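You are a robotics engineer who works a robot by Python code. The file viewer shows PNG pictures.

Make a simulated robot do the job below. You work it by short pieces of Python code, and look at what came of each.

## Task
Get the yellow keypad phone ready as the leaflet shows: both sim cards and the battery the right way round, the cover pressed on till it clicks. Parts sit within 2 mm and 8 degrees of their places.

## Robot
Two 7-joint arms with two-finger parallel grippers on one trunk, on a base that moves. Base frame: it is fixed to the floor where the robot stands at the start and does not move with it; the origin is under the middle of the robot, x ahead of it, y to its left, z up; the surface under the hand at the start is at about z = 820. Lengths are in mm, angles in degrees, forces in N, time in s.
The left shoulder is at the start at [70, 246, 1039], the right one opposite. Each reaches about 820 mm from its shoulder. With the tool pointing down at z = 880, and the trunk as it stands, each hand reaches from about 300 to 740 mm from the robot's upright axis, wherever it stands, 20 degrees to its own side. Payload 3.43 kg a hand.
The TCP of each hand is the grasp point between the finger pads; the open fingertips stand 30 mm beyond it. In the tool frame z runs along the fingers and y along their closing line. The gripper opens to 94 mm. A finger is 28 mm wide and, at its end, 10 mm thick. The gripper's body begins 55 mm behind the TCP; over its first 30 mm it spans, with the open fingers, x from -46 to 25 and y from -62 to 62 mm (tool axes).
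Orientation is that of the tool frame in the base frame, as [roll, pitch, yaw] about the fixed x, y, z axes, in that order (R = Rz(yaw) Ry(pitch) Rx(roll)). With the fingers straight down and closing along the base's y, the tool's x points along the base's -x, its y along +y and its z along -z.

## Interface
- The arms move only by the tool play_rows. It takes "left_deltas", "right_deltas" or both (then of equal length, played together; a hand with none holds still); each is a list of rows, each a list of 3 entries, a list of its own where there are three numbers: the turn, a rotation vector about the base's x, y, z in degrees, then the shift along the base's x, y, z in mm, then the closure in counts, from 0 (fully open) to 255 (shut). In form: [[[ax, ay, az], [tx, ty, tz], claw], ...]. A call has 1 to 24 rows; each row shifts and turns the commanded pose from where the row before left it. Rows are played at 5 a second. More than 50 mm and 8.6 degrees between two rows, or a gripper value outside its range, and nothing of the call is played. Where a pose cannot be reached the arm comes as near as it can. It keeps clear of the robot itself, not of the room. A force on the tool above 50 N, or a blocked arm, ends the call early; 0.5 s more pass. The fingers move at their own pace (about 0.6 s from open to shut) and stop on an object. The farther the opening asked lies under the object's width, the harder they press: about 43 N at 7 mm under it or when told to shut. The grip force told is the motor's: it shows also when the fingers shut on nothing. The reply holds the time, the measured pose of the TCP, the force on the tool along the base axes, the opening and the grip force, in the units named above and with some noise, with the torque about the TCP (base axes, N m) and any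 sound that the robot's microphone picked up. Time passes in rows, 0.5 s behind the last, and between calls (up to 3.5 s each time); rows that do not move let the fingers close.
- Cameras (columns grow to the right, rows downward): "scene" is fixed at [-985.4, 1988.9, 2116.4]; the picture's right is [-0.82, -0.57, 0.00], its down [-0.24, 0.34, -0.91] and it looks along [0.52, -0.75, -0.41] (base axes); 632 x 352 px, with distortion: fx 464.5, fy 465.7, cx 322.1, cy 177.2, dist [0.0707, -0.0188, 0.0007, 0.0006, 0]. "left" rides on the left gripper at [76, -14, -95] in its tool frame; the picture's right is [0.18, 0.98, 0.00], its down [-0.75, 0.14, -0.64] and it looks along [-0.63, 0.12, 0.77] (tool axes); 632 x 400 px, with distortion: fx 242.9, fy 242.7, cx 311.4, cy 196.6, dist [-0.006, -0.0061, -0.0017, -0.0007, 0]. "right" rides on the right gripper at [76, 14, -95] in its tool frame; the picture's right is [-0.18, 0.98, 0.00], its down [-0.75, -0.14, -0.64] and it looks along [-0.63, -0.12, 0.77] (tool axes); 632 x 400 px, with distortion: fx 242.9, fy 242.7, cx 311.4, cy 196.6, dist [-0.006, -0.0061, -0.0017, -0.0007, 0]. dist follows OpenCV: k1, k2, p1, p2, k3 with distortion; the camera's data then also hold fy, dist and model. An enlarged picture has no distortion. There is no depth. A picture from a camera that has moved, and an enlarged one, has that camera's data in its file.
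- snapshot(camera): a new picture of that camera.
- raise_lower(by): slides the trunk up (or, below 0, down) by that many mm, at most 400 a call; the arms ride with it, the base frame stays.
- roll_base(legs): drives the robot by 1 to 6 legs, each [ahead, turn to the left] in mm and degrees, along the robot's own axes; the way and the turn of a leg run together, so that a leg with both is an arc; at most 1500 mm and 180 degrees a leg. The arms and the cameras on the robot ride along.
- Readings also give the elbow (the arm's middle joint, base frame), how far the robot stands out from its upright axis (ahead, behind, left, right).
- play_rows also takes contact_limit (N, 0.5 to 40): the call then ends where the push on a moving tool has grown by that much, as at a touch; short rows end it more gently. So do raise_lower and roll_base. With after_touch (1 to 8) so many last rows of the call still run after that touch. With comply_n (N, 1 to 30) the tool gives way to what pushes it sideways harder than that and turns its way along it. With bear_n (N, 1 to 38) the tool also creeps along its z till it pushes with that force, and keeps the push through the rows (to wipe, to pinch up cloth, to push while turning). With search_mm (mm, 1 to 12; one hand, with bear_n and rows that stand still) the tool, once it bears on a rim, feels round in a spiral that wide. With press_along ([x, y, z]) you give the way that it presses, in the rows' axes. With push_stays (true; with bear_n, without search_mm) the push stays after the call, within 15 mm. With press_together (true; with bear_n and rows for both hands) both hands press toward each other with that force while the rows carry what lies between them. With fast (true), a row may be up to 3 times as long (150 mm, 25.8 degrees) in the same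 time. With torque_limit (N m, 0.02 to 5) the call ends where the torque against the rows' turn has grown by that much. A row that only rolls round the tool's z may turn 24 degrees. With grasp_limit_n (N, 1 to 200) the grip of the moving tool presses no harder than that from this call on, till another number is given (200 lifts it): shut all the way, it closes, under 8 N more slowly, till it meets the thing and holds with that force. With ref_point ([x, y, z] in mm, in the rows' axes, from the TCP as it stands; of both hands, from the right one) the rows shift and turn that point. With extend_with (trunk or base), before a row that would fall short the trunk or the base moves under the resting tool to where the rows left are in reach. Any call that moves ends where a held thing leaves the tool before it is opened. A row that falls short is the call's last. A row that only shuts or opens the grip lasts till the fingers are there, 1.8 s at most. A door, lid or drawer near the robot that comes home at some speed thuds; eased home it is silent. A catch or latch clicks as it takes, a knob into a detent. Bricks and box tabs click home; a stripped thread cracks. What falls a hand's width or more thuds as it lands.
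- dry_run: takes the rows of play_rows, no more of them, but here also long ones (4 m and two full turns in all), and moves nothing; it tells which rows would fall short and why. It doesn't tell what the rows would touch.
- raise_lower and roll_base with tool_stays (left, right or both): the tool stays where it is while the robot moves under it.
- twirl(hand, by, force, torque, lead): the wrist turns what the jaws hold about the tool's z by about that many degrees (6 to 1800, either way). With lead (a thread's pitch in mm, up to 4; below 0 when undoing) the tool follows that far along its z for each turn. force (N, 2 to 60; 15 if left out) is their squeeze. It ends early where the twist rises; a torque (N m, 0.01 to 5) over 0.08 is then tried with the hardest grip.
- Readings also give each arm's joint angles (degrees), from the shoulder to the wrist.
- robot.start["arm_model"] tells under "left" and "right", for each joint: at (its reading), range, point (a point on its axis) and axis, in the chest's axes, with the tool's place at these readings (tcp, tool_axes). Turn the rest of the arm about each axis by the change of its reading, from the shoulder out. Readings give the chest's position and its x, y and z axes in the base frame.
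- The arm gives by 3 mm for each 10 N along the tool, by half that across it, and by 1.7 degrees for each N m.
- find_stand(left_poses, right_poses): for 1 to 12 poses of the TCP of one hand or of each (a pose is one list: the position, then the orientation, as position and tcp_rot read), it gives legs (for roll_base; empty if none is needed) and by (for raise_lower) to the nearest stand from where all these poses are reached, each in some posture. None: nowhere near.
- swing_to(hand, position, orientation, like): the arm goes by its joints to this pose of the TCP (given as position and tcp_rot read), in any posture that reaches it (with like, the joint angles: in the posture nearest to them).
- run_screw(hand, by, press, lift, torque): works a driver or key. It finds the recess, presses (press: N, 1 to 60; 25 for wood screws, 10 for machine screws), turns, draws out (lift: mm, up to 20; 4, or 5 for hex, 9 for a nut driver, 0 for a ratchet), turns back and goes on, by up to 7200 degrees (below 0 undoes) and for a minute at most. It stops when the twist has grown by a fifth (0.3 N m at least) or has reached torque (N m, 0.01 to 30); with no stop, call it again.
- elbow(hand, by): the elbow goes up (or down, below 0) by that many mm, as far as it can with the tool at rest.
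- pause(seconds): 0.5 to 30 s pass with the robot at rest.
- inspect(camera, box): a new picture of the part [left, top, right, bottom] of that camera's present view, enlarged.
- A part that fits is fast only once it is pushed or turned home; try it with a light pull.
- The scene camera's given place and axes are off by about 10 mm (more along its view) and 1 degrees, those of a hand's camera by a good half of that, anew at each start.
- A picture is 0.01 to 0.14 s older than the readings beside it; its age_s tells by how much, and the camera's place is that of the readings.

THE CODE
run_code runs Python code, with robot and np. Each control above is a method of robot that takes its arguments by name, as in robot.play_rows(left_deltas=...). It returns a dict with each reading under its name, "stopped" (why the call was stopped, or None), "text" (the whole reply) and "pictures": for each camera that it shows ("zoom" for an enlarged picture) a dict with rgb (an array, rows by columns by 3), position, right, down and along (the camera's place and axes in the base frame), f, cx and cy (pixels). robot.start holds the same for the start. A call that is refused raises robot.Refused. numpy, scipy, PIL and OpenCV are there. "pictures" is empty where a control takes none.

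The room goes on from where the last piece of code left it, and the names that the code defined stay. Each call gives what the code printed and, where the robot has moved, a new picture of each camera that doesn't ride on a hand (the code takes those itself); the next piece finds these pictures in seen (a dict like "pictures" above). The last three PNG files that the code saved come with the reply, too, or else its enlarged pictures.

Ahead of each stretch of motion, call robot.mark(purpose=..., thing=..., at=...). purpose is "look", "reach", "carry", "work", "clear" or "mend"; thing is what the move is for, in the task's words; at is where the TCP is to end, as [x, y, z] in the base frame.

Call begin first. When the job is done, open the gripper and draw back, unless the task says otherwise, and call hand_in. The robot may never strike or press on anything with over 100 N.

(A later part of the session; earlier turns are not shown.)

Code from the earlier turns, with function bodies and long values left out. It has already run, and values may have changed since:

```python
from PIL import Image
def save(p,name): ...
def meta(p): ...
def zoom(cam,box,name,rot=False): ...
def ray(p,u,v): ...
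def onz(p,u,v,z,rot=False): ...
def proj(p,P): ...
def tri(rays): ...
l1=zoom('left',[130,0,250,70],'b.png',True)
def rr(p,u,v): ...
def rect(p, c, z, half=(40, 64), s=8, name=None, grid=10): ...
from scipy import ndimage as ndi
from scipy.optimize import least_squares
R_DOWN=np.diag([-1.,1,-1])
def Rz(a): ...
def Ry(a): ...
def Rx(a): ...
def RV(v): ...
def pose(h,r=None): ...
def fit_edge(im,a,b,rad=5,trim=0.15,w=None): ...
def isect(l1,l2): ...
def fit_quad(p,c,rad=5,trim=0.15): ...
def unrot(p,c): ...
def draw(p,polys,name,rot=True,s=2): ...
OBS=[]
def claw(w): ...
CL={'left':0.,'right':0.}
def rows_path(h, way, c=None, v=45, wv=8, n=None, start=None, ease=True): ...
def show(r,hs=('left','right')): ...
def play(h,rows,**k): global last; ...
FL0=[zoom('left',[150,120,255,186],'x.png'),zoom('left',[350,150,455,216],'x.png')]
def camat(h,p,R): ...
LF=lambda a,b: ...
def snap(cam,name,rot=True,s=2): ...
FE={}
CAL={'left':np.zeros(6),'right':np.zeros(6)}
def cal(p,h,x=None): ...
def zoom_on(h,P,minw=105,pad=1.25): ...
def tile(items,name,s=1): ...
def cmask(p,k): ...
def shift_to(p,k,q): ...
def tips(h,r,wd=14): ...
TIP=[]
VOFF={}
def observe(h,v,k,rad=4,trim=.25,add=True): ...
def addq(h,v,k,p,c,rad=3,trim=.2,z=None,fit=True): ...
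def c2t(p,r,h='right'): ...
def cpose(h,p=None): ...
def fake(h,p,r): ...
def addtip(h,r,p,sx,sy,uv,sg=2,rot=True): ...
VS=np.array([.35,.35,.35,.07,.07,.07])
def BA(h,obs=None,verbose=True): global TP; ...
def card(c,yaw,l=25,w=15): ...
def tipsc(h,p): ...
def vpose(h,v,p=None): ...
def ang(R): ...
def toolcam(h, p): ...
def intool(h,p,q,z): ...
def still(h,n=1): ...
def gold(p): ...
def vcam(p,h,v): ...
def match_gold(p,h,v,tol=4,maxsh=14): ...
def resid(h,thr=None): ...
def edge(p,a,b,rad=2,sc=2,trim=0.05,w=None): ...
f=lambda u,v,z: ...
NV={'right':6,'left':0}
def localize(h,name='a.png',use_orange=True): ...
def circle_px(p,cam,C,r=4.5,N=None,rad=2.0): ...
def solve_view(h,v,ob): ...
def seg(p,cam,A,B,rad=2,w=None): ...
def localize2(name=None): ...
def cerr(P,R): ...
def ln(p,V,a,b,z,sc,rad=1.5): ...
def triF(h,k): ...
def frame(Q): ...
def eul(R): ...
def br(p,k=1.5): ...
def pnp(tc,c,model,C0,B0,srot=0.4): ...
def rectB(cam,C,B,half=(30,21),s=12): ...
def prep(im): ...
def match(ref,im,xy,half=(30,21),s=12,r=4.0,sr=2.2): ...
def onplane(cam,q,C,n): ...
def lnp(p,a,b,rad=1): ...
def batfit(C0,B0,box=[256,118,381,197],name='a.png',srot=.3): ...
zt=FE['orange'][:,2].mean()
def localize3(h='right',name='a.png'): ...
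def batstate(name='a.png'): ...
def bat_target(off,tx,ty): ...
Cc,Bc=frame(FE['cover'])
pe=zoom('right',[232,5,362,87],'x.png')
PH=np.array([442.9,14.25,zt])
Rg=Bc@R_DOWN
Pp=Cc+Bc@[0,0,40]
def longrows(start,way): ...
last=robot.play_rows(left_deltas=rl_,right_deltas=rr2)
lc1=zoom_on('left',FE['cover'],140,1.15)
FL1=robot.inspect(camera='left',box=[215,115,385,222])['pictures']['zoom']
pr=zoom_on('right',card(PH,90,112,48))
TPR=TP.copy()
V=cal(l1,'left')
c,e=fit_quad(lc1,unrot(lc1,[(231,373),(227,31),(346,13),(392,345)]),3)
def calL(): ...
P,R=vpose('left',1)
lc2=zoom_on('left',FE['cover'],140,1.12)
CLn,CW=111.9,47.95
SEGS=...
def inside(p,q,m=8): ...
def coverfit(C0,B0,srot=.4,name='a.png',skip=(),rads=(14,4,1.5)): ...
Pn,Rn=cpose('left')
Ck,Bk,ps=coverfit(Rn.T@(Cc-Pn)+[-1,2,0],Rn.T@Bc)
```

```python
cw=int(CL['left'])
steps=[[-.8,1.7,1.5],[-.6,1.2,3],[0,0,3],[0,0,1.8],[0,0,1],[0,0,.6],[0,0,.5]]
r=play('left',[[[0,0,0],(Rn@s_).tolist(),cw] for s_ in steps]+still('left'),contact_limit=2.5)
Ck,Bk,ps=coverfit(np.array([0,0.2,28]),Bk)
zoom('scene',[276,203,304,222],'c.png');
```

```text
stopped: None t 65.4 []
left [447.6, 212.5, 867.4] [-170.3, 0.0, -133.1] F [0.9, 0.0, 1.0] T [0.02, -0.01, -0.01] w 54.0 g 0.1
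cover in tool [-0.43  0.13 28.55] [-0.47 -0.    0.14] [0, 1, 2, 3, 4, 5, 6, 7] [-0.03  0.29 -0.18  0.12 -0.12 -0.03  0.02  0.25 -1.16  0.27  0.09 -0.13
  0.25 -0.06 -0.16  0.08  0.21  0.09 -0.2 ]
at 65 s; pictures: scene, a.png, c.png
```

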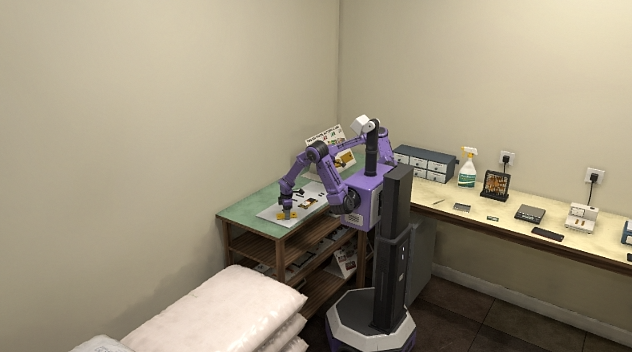

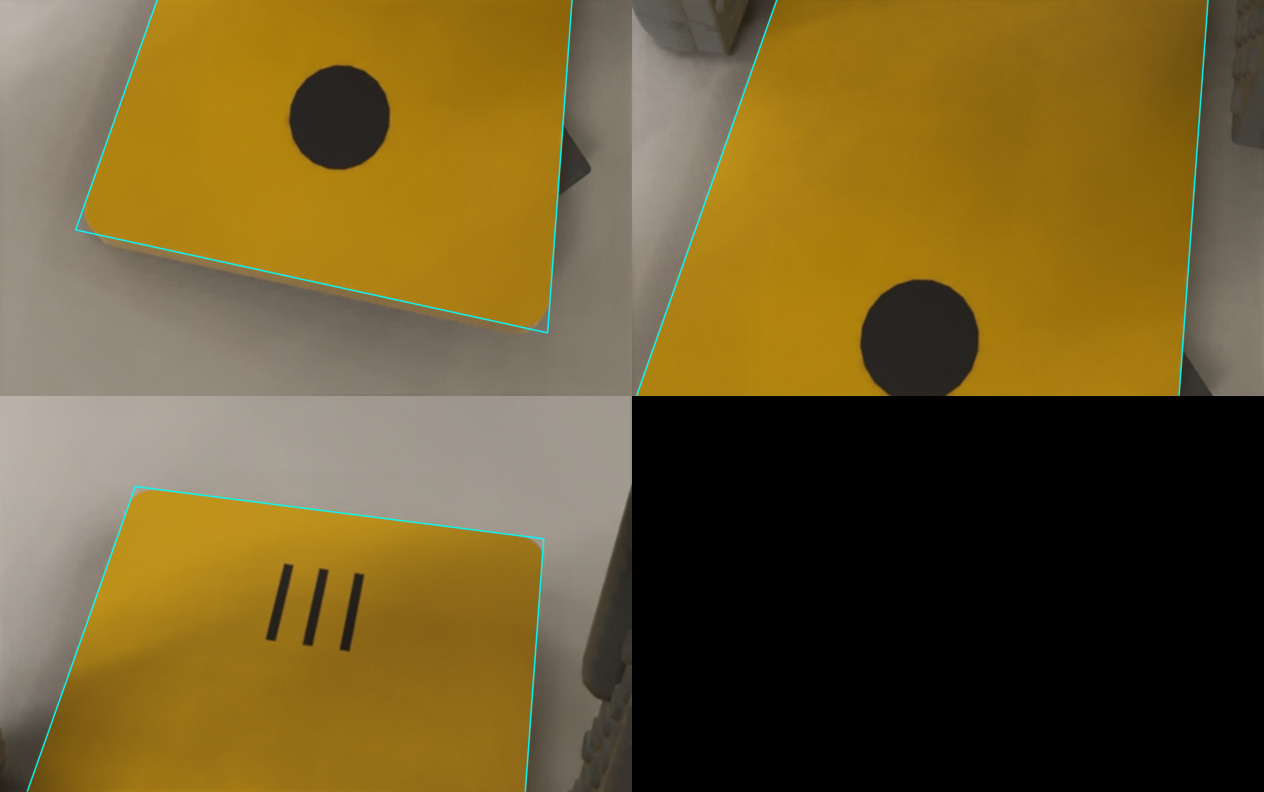

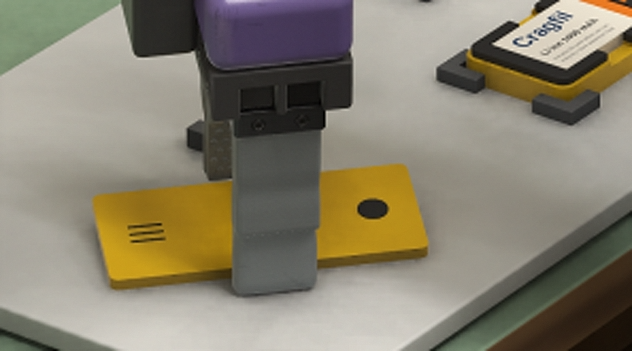

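```python
cw=int(claw(50.8))
r=play('left',[[[0,0,0],(Rn@[0,0,.5]).tolist(),cw],[[0,0,0],(Rn@[0,0,.4]).tolist(),cw]]+[[[0,0,0],[0,0,0],cw]]*2);print(r.get('left_mean force'))
Ck,Bk,ps=coverfit(Ck-[0,0,.7],Bk,name=None)
if Ck[2]<28.6:
    r=play('left',[[[0,0,0],[0,0,0],255]]*3,grasp_limit_n=15);print(r.get('left_mean force'))
    Ck,Bk,ps=coverfit(Ck,Bk)
```

```text
stopped: None t 66.4 []
left [447.9, 212.2, 867.0] [-170.5, -0.3, -132.5] F [-0.9, 2.0, 2.6] T [0.11, 0.04, -0.01] w 51.0 g 0.8
[-1.08, 1.9, 1.81]
cover in tool [-0.56  0.28 28.12] [-0.76 -0.32 -0.43] [0, 1, 2, 3, 4, 5, 6, 7] [ 0.74 -0.79  1.43  0.19 -0.13 -0.21  0.08  0.25 -1.17  0.43  0.18 -0.43
  0.51 -0.1  -0.2   0.06  0.23  0.07 -0.3 ]
stopped: None t 67.6 []
left [447.6, 212.3, 866.9] [-170.1, -0.4, -132.9] F [-0.3, 0.7, 2.4] T [0.05, 0.05, -0.02] w 47.4 g 12.1
[-0.51, 0.6, 2.82]
cover in tool [-0.61  0.04 27.88] [ 0.41 -0.22  0.43] [0, 1, 2, 3, 4, 5, 6, 7] [-2.92  0.24 -2.16  0.25 -0.27  0.16 -0.15  0.28 -0.99  0.22 -0.07 -0.06
  0.28 -0.09 -0.16  0.02  0.19  0.18 -0.14]
at 68 s; pictures: scene, a.png
```

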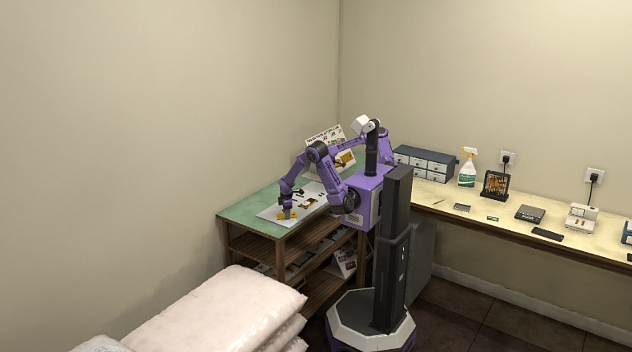

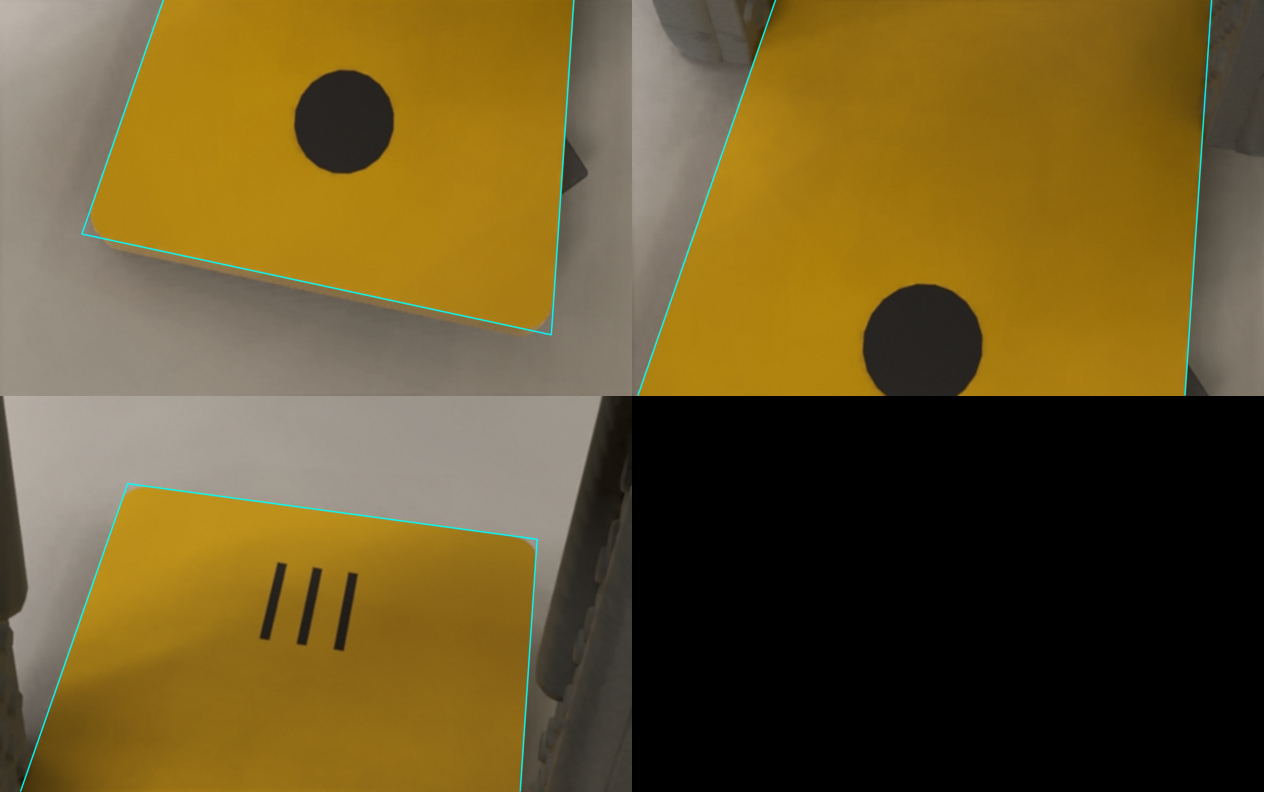

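```python
robot.mark(purpose='carry',thing='cover',at=[442.9,13.7,875])
P,R=cpose('left');P=(P+pose('left')[0])/2
TC=4.4
def cov_target(off,tx=0,ty=0,yaw=90.05):
    Bs=Rx(tx)@Ry(ty)@Rz(yaw);Rs=Bs@Bk.T;return PH+np.array(off)+TC*Bs[:,2]-Rs@Ck,Rs
rows=rows_path('left',[(P+[-1,1,20],R),([445,110,903],Rz(78)@Rx(-2)@R_DOWN),cov_target([0,26,14])],v=22,wv=6,start=(P,R))+still('left',2)
print(len(rows),robot.dry_run(left_deltas=rows)['text'])
r=play('left',rows);print(cpose('left')[0],ang(cpose('left')[1]))
pl=zoom_on('left',np.array([[412,-52,838],[474,-52,838],[412,-15,845],[474,-15,845]]),105,1.05)
tile([(pl,[proj(cal(pl,'left'),card(PH,90,108.7,44.6))])],'b.png',2)
pr2=zoom_on('right',card(PH+[0,10,8],90,130,48));tile([(pr2,[])],'c.png',2)
Ck,Bk,ps=coverfit(Ck,Bk,rads=(3,1.5))
```

```text
16 every row is in reach
stopped: None t 70.9 []
left [444.3, 38.3, 889.6] [-179.3, -0.1, -90.5] F [0.5, 0.7, -0.7] T [-0.03, 0.0, 0.02] w 47.4 g 12.0
[444.31  38.45 888.6 ] [-0.67  0.11 89.41]
cover in tool [-0.57  0.05 27.85] [ 0.41 -0.19  0.42] [0, 1, 2, 3, 4, 5, 6, 7] [-0.01  0.1   0.02  0.15  0.07 -0.13 -0.33  0.1  -0.21 -0.11 -0.14  0.74
  0.46  0.24  0.02  0.18 -0.31 -0.32 -0.64]
at 71 s; pictures: scene, b.png, c.png, a.png
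```

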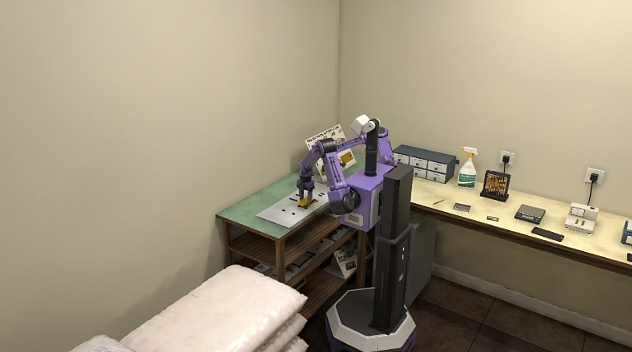

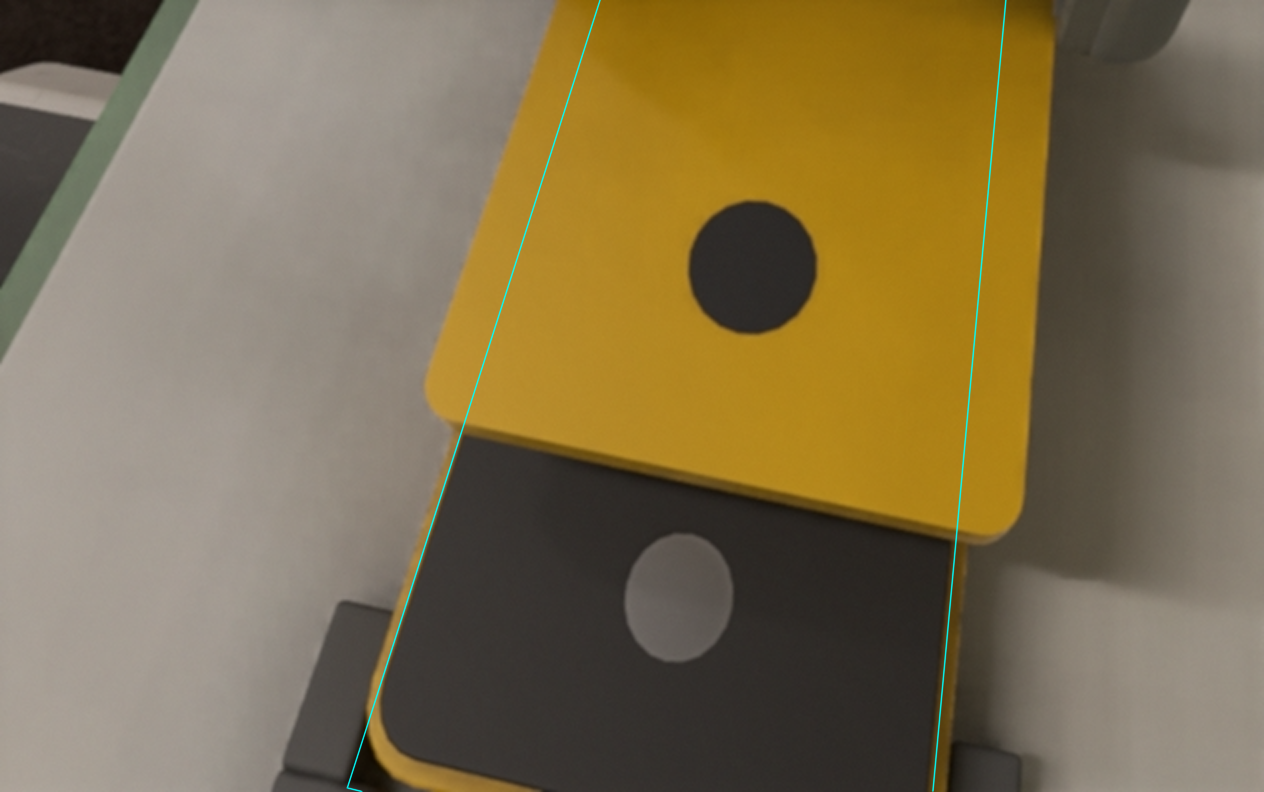

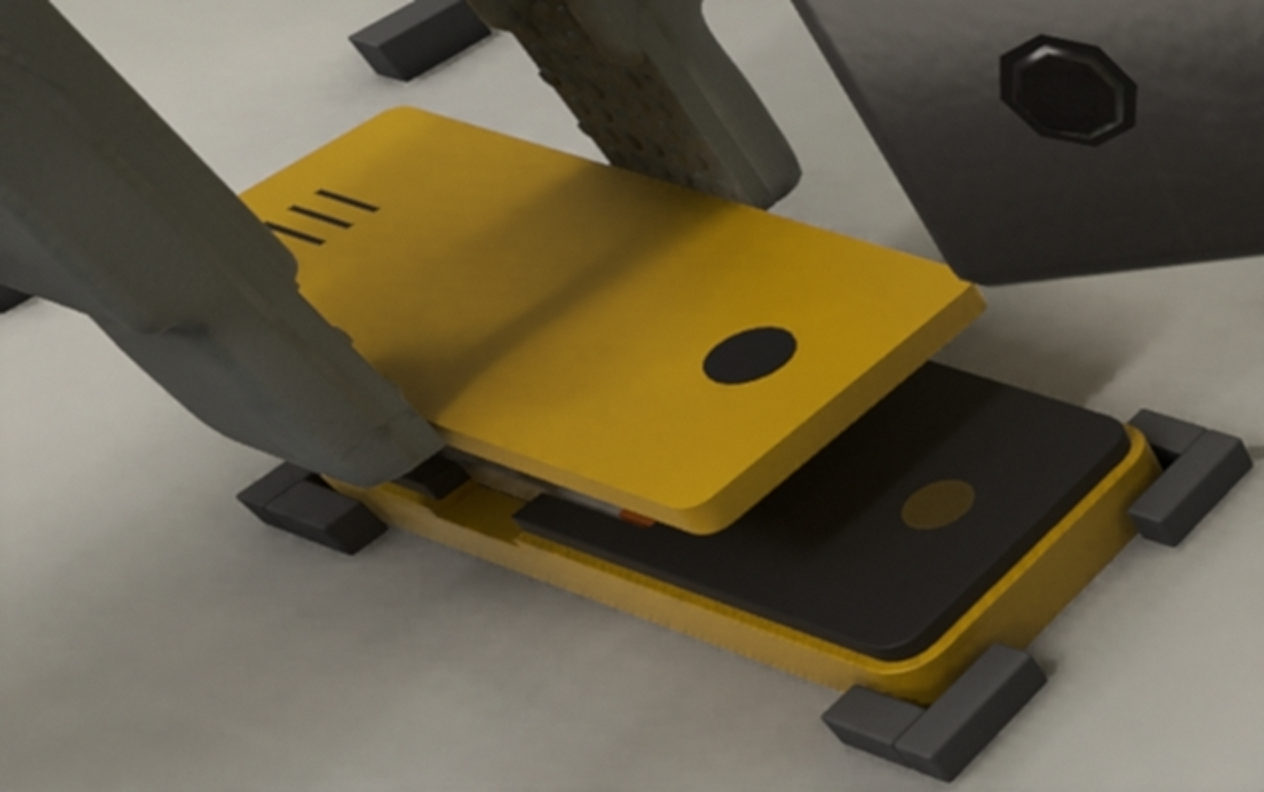

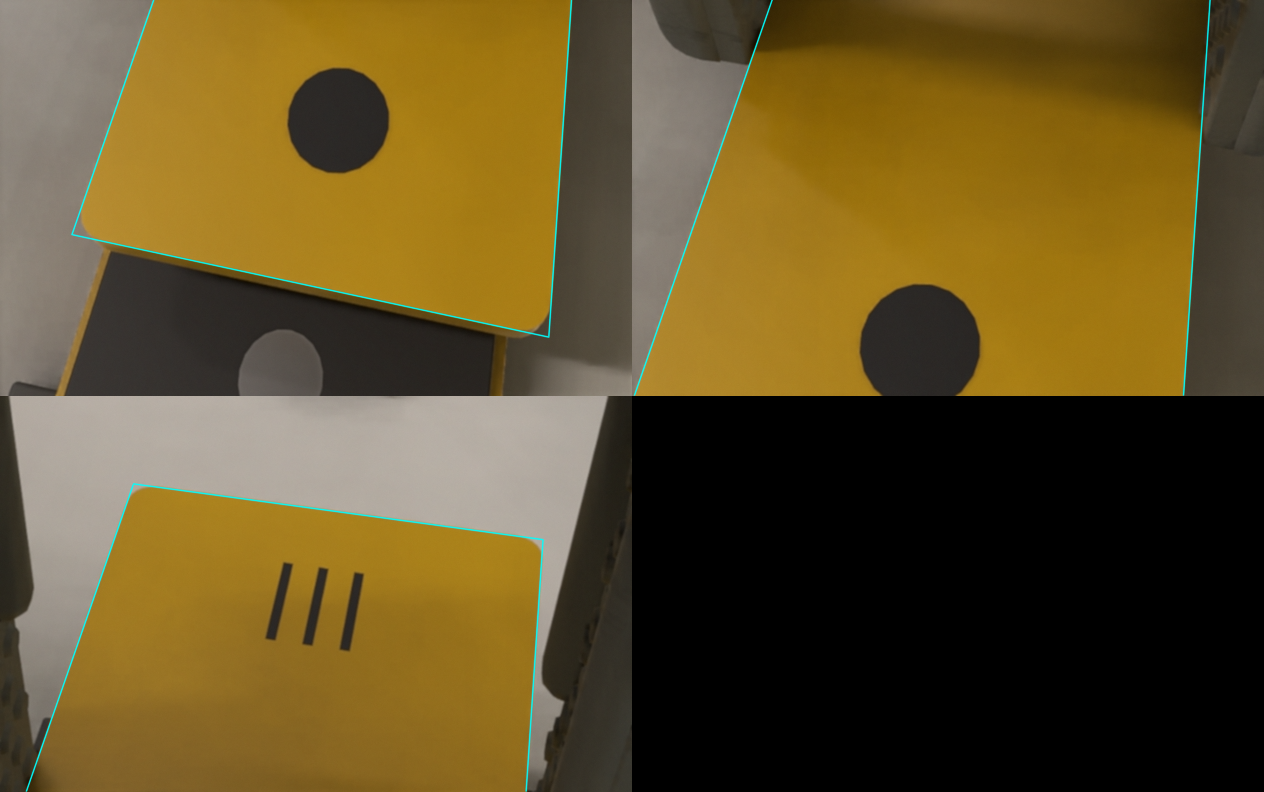

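```python
pl=zoom_on('left',np.array([[411,-50,837],[475,-50,837],[411,-26,837],[475,-26,837],[443,-18,845]]),105,1.12)
NV['left']=3;h='left';v=3
ob=[(h,v,'dot',pl,circle_px(pl,cal(pl,h),FE['dot'][0]+[0,2,0],rad=2.5)[0])];solve_view(h,v,ob);print(VOFF[h,v])
rect(vcam(pl,h,v),(443,-33),zt,half=(34,20),s=14,name='a.png',grid=5)
A=np.array(Image.open('a.png'));rect(vcam(pl,h,v),(443,-33),837.1,half=(34,20),s=14,name='a.png',grid=5);B_=np.array(Image.open('a.png'))
rect(vcam(pe,'right',28),(443,-33),837.1,half=(34,20),s=14,name='a.png',grid=5);C_2=np.array(Image.open('a.png'))
Image.fromarray(np.hstack([A,B_,C_2])).save('a.png')
h='right';NV[h]+=1;vr=NV[h]
ob=[(h,vr,'dot',pr,circle_px(pr,cal(pr,h),FE['dot'][0],rad=2.5)[0])];solve_view(h,vr,ob)
c,e=fit_quad(pr,unrot(pr,np.array([(656,410),(785,303),(808,311),(681,418)])/2),1,.2);ob.append((h,vr,'orange',pr,c));s=solve_view(h,vr,ob);print(s.x,s.fun[6:])
print(pr['position'],pr2['position'])
V=vcam(pr,h,vr);tile([(pr,[proj(V,card(PH,90.05,108.7,44.6)),proj(V,card(PH-[0,0,3],90.05,111.9,48))])],'b.png',2)
```

```text
[ 0.16 -1.96 -0.53  0.02  0.    0.  ]
[-0.49 -0.03 -0.12 -0.01  0.02  0.  ] [-1.13 -0.37  2.01  0.89  2.48  0.62  0.19 -0.66 -0.66  0.05]
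[ 354.1 -213.9 1008. ] [ 354.3 -214.1 1007.9]
at 71 s; pictures: a.png, b.png
```

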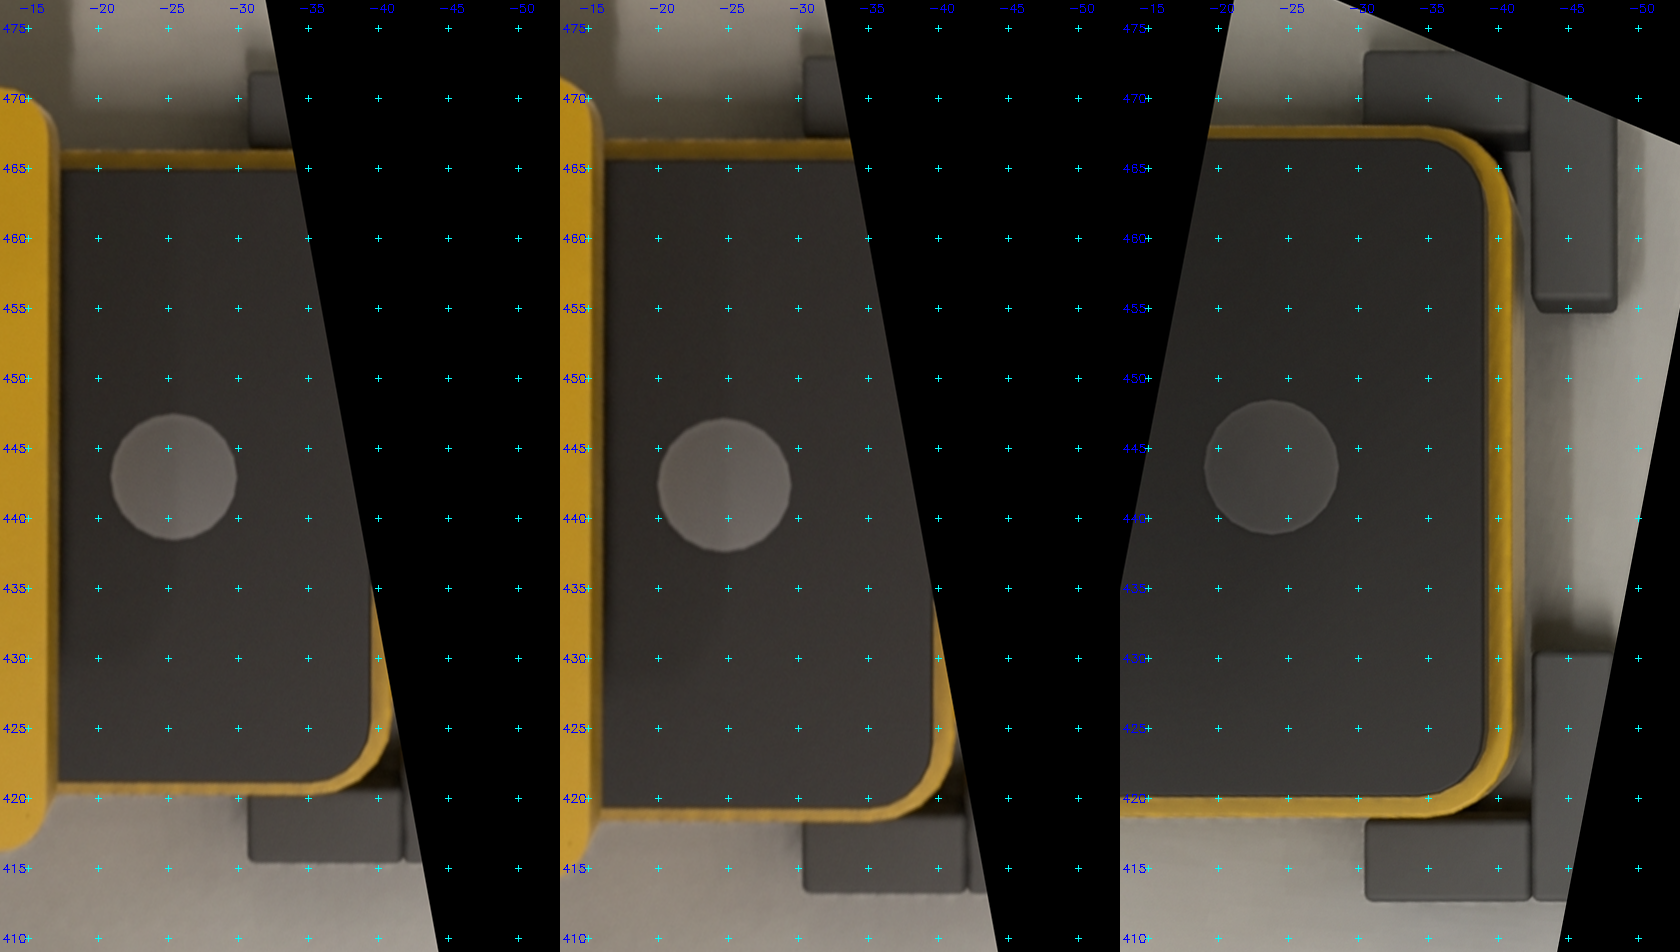

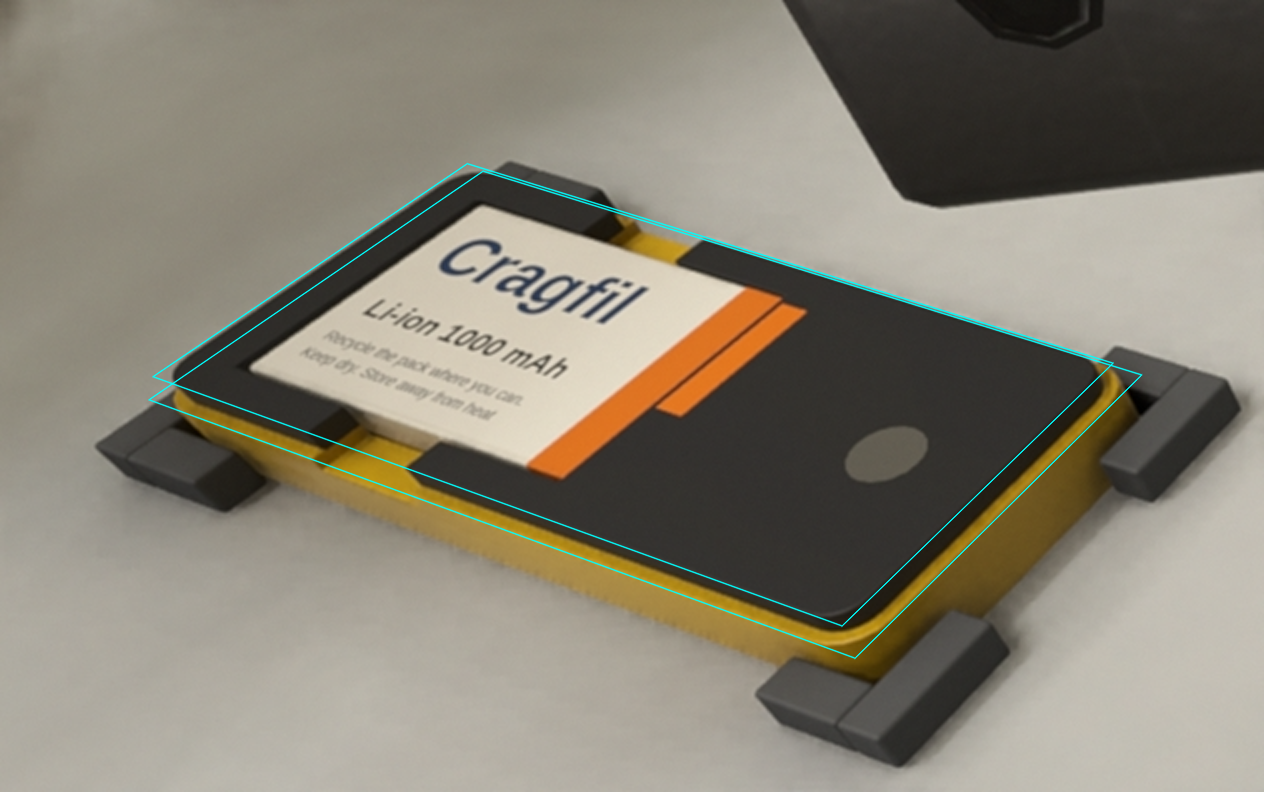

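```python
ZN=837.1;Ve=vcam(pe,'right',28)
def wline(V,a,b,z,rad=3):
    l=seg(V,V,[*a,z],[*b,z],rad);return np.array([onz(V,*l[0],z),onz(V,*l[1],z)])
NEST=[wline(Ve,a,b,ZN) for a,b in[((412.7,-31.5),(412.7,-41)),((413.6,-30.5),(417.8,-30.5)),((473.4,-31.2),(473.4,-35)),((468.8,-30.5),(472.7,-30.5)),((457,-48.5),(467,-48.5)),((430.5,-43.2),(430.5,-46.5))]]
print([n[:,:2].ravel() for n in NEST])
NEST.append(np.array([NEST[2][0],NEST[2][0]*.8+NEST[2][1]*.2]))
t0=toolcam('left',ps[0]);_,D,r_=circle_px(ps[0],t0,Ck+Bk@[-39.6,0,0],5.5,Bk);DOT=(D-Ck)@Bk;print('dot',DOT,r_)
def slots(cam,C,B):
    im=rectB(cam,C+B@[38,0,0],B,(10,9),12).astype(float).sum(2);m=im<0.62*ndi.median_filter(im,41);l,n=ndi.label(m);o=[]
    for i in range(n):
        if 900<(l==i+1).sum()<3500: v_,u_=ndi.center_of_mass(l==i+1);o.append([48-v_/12,9-u_/12,0])
    return np.array(sorted(o,key=lambda a:a[1]))
SL=slots(toolcam('left',ps[2]),Ck,Bk);print(SL)
Vr0=vcam(pr,'right',vr);NP=np.array([[416,-44,ZN],[470,-45,ZN],[415,62,ZN]])
def rightcam():
    p=zoom_on('right',card(PH+[0,8,5],90,128,48));V=vcam(p,'right',vr);sh=[]
    for c in NP[:2]:
        m=match(rectB(Vr0,c,np.eye(3),(12,12)),rectB(V,c,np.eye(3),(12,12)),[(0,0)],(12,12),r=6,sr=1.5)[0];sh.append(proj(V,c+[m[0],m[1],0])[0]-proj(V,c)[0])
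    print('right shift',np.ravel(sh));sh=np.mean(sh,0);V['cx']+=sh[0];V['cy']+=sh[1];return V
def covstate(x0=None,name='a.png',extra=(),rads=(9,3,1.5)):
    h='left';NV[h]+=1;v=NV[h]
    p=zoom_on(h,np.array([[411,-50,837],[475,-50,837],[411,-26,837],[475,-26,837]]),105,1.12);Vr=rightcam();VOFF[h,v]=np.zeros(6) if x0 is None else np.array(x0,float)
    def cw(x):
        VOFF[h,v]=x;P,R=vpose(h,v,p);return P+R@Ck,R@Bk
    x=VOFF[h,v]
    for k,rad in enumerate(rads):
        V=vcam(p,h,v);M=[]
        for L in NEST:
            q=proj(V,L)
            if inside(p,q,3): M.append((L,fit_edge(np.asarray(p['rgb']).astype(float),q[0],q[1],rad,0)))
        C1,B1=cw(x);qd=circle_px(Vr,Vr,C1+B1@DOT,5.5,B1,3)[0];S=slots(Vr,C1,B1) if k else [];qs=[]
        for s_ in S:
            j=np.linalg.norm(SL-s_,axis=1).argmin()
            if np.linalg.norm(SL[j]-s_)<1.5: qs.append((SL[j],proj(Vr,C1+B1@s_)[0]))
        def f(x):
            C1,B1=cw(x);V=vcam(p,h,v);out=[x/[1.5,1.5,1.5,.15,.15,.15],(proj(Vr,C1+B1@DOT)-qd).ravel()/.4]
            for L,l in M:
                q=proj(V,L);d=q[1]-q[0];n=np.array([-d[1],d[0]])/np.linalg.norm(d);out.append([((l[0]+l[1])/2-q[0])@n/.4])
            for a,q in qs: out.append((proj(Vr,C1+B1@a)[0]-q)/.6)
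            return np.concatenate(out)
        s=least_squares(f,x,loss='soft_l1');x=s.x;C1,B1=cw(x)
    P,R=vpose(h,v,p);bot=C1-TC*B1[:,2]
    print('off',x,'res',s.fun[6:]);print('cover bottom - deck',bot-PH,eul(B1),'tool',P)
    V=vcam(p,h,v);tile([(br(p,1.2),[proj(V,L) for L in NEST])],'b.png',2);tile([(br(Vr,1.3),[])],name,2)
    return P,R,bot-PH,B1
P,R,off,B1=covstate([0.16,-3.3,-2.3,0,0,0])
```

```text
[array([412.61, -31.51, 412.62, -41.01]), array([413.59, -30.44, 417.79, -30.43]), array([473.44, -31.21, 473.45, -35.01]), array([468.82, -30.34, 472.72, -30.34]), array([457.  , -48.54, 467.  , -48.52]), array([430.38, -43.21, 430.32, -46.51])]
dot [-39.86   0.03   0.  ] 5.500259148277197
[[40.08 -3.99  0.  ]
 [40.05  0.01  0.  ]
 [40.07  4.01  0.  ]]
right shift [1.74 0.01 1.37 0.21]
off [ 0.38 -1.46 -3.21  0.11 -0.18 -0.64] res [-13.79   0.55   0.78   0.7   -4.78   0.36  -1.25   0.56]
cover bottom - deck [ 2.51 21.45 13.33] [-0.82 -0.06 90.2 ] tool [444.8   35.18 890.03]
at 71 s; pictures: b.png, a.png
```

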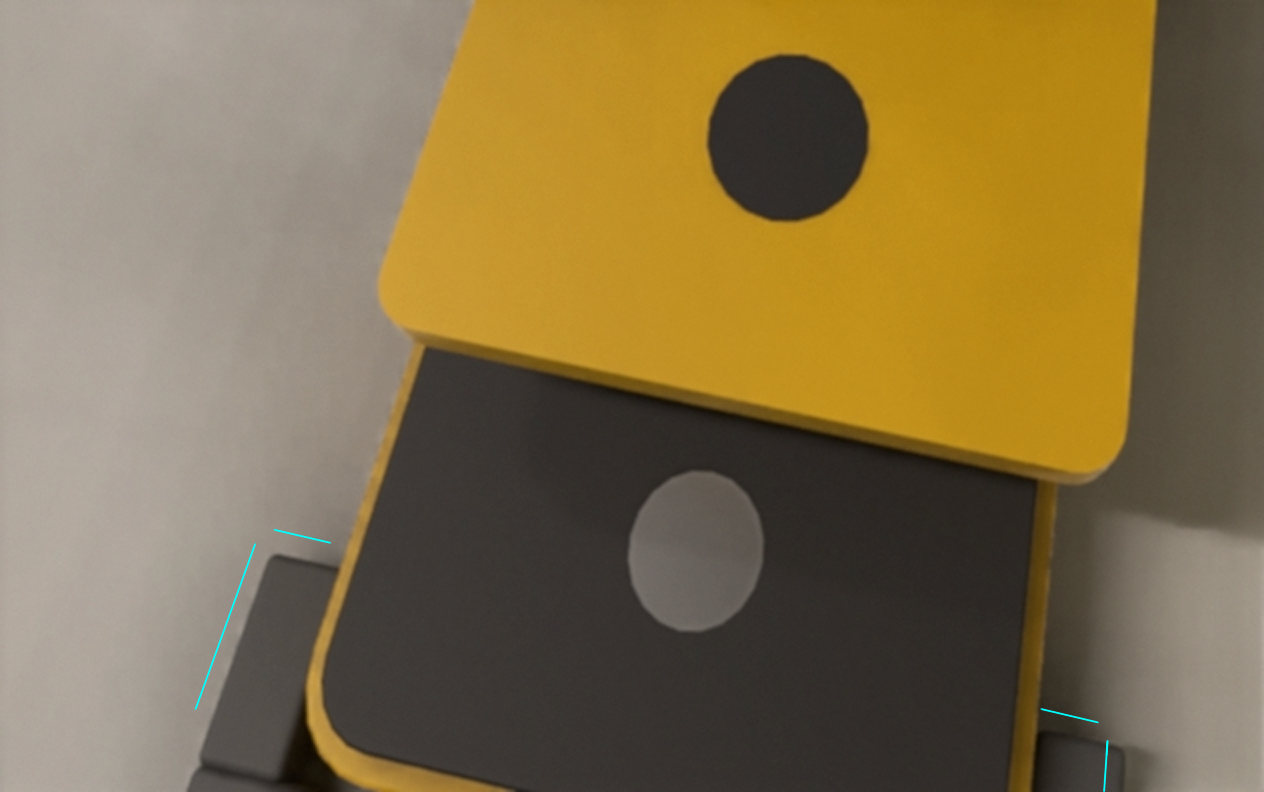

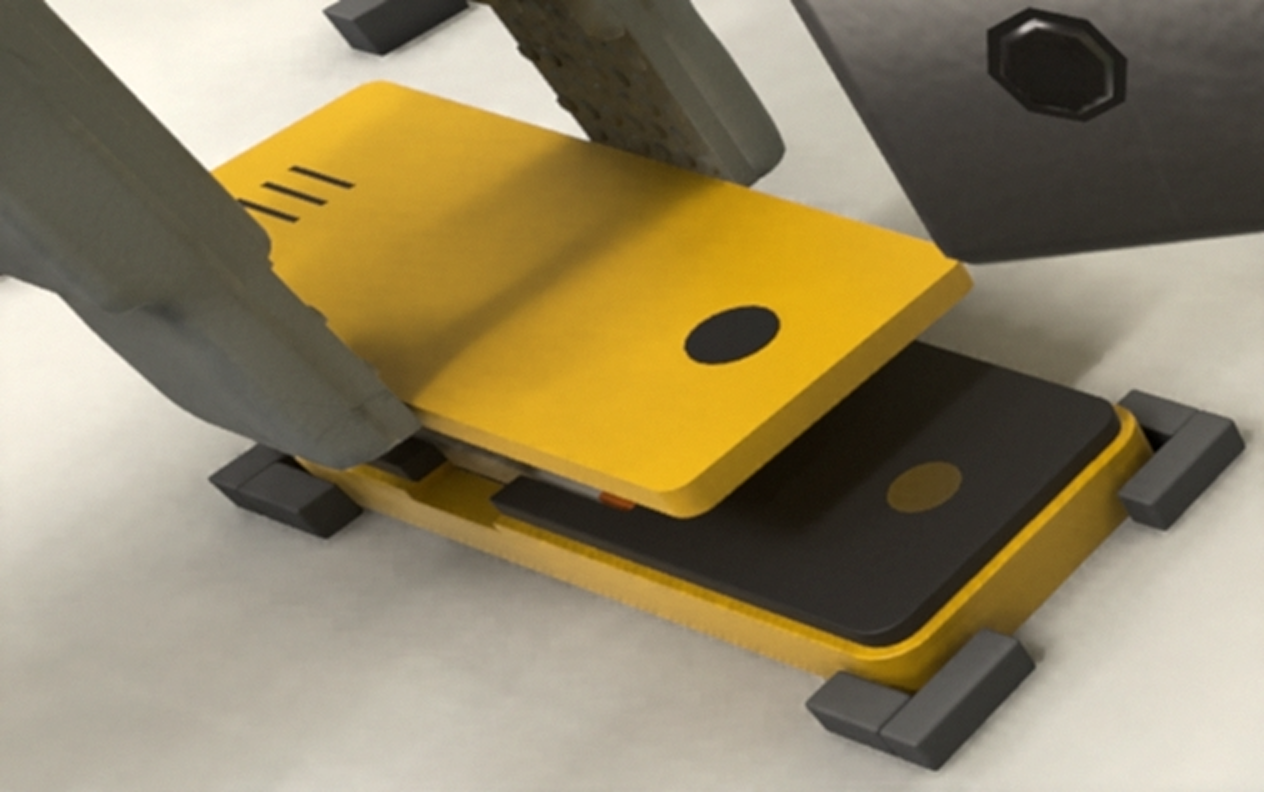

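```python
P,R,off,B1=covstate([0.1,-0.6,-2.3,0,0,0],rads=(6,3,1.5))
```

```text
right shift [1.74 0.01 1.39 0.2 ]
off [-0.15 -0.73 -2.4   0.03  0.1   0.04] res [ 0.15 -1.79  0.21 -0.7   0.74 -1.25 -0.05 -0.39 -0.24 -0.58  4.83  0.87]
cover bottom - deck [ 1.97 22.59 13.23] [-0.16 -0.03 89.86] tool [444.62  36.34 889.94]
at 71 s; pictures: b.png, a.png
```

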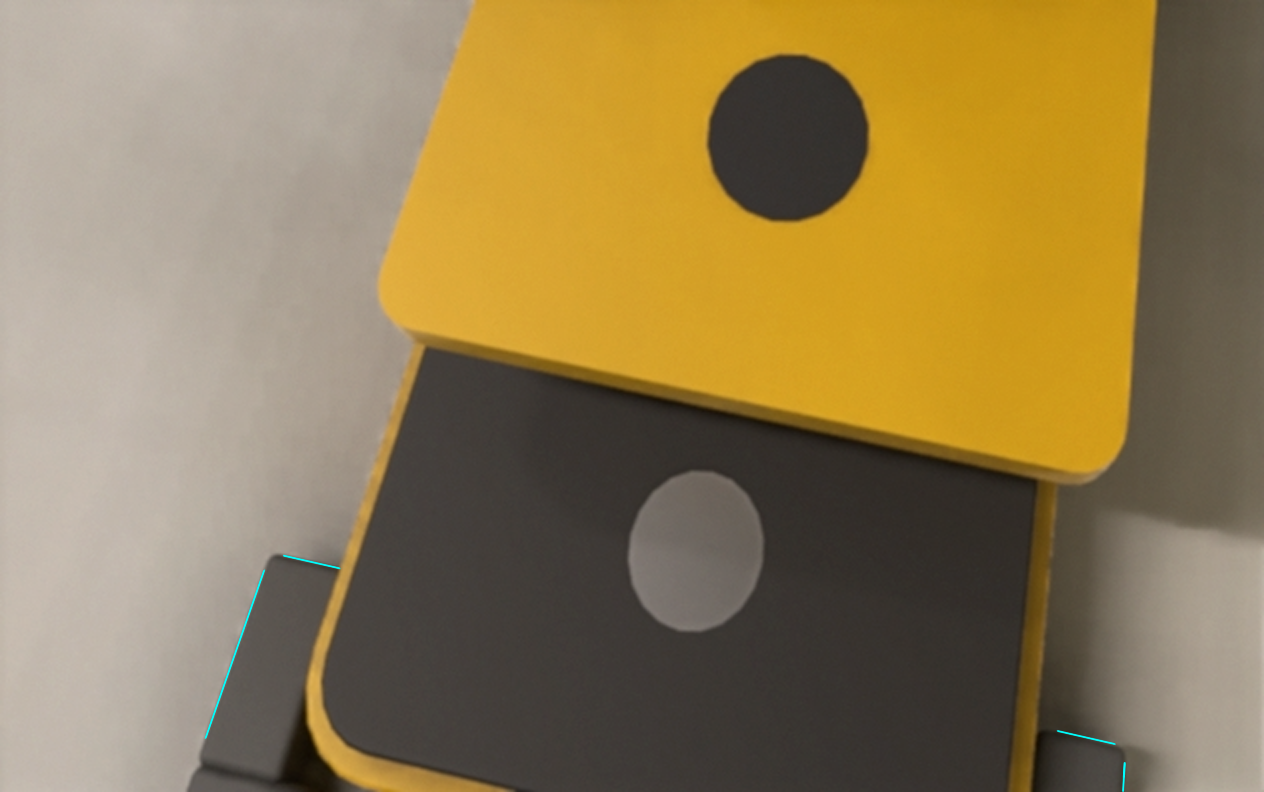

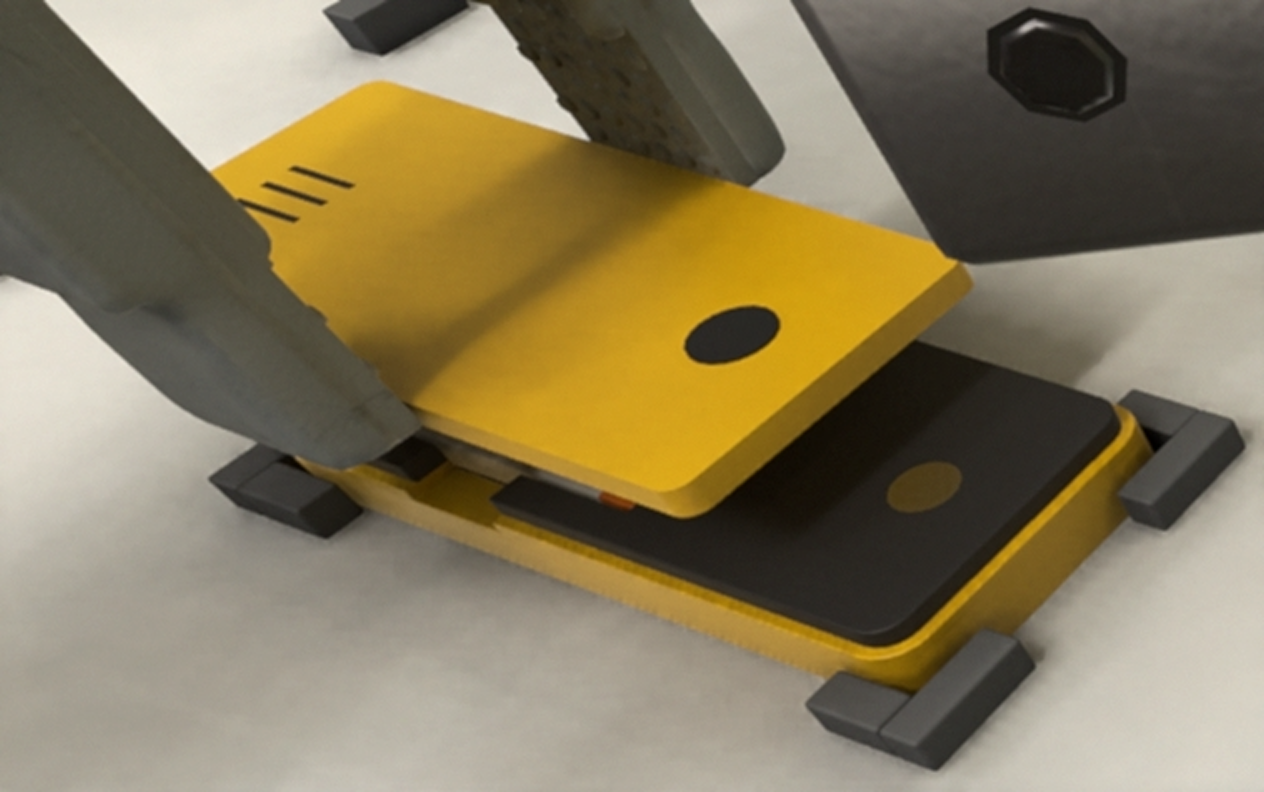

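```python
PH=np.array([442.95,14.45,zt])
r=play('left',rows_path('left',[cov_target([0,4,7]),cov_target([0.2,.3,2.5])],n=6,v=10,start=(P,R))+still('left',2),contact_limit=4)
P,R,off,B1=covstate([0,-0.5,-1.7,0,0,0],rads=(14,3,1.5))
```

```text
stopped: None t 72.7 []
left [443.1, 17.2, 880.5] [-179.4, -0.2, -90.0] F [0.5, 0.1, 0.6] T [0.01, 0.01, 0.0] w 47.4 g 12.5
right shift [0.67 0.06 0.6  0.36]
off [-2.09 -1.43 -1.94  0.01  0.1   0.05] res [-0.06 -1.79 -0.89 -0.76 -0.39 -0.77  3.32  2.08 -0.5   0.41 -0.24  0.41
 -0.35]
cover bottom - deck [0.46 1.41 3.8 ] [-0.12  0.01 90.34] tool [443.19  15.38 880.51]
at 73 s; pictures: scene, b.png, a.png
```

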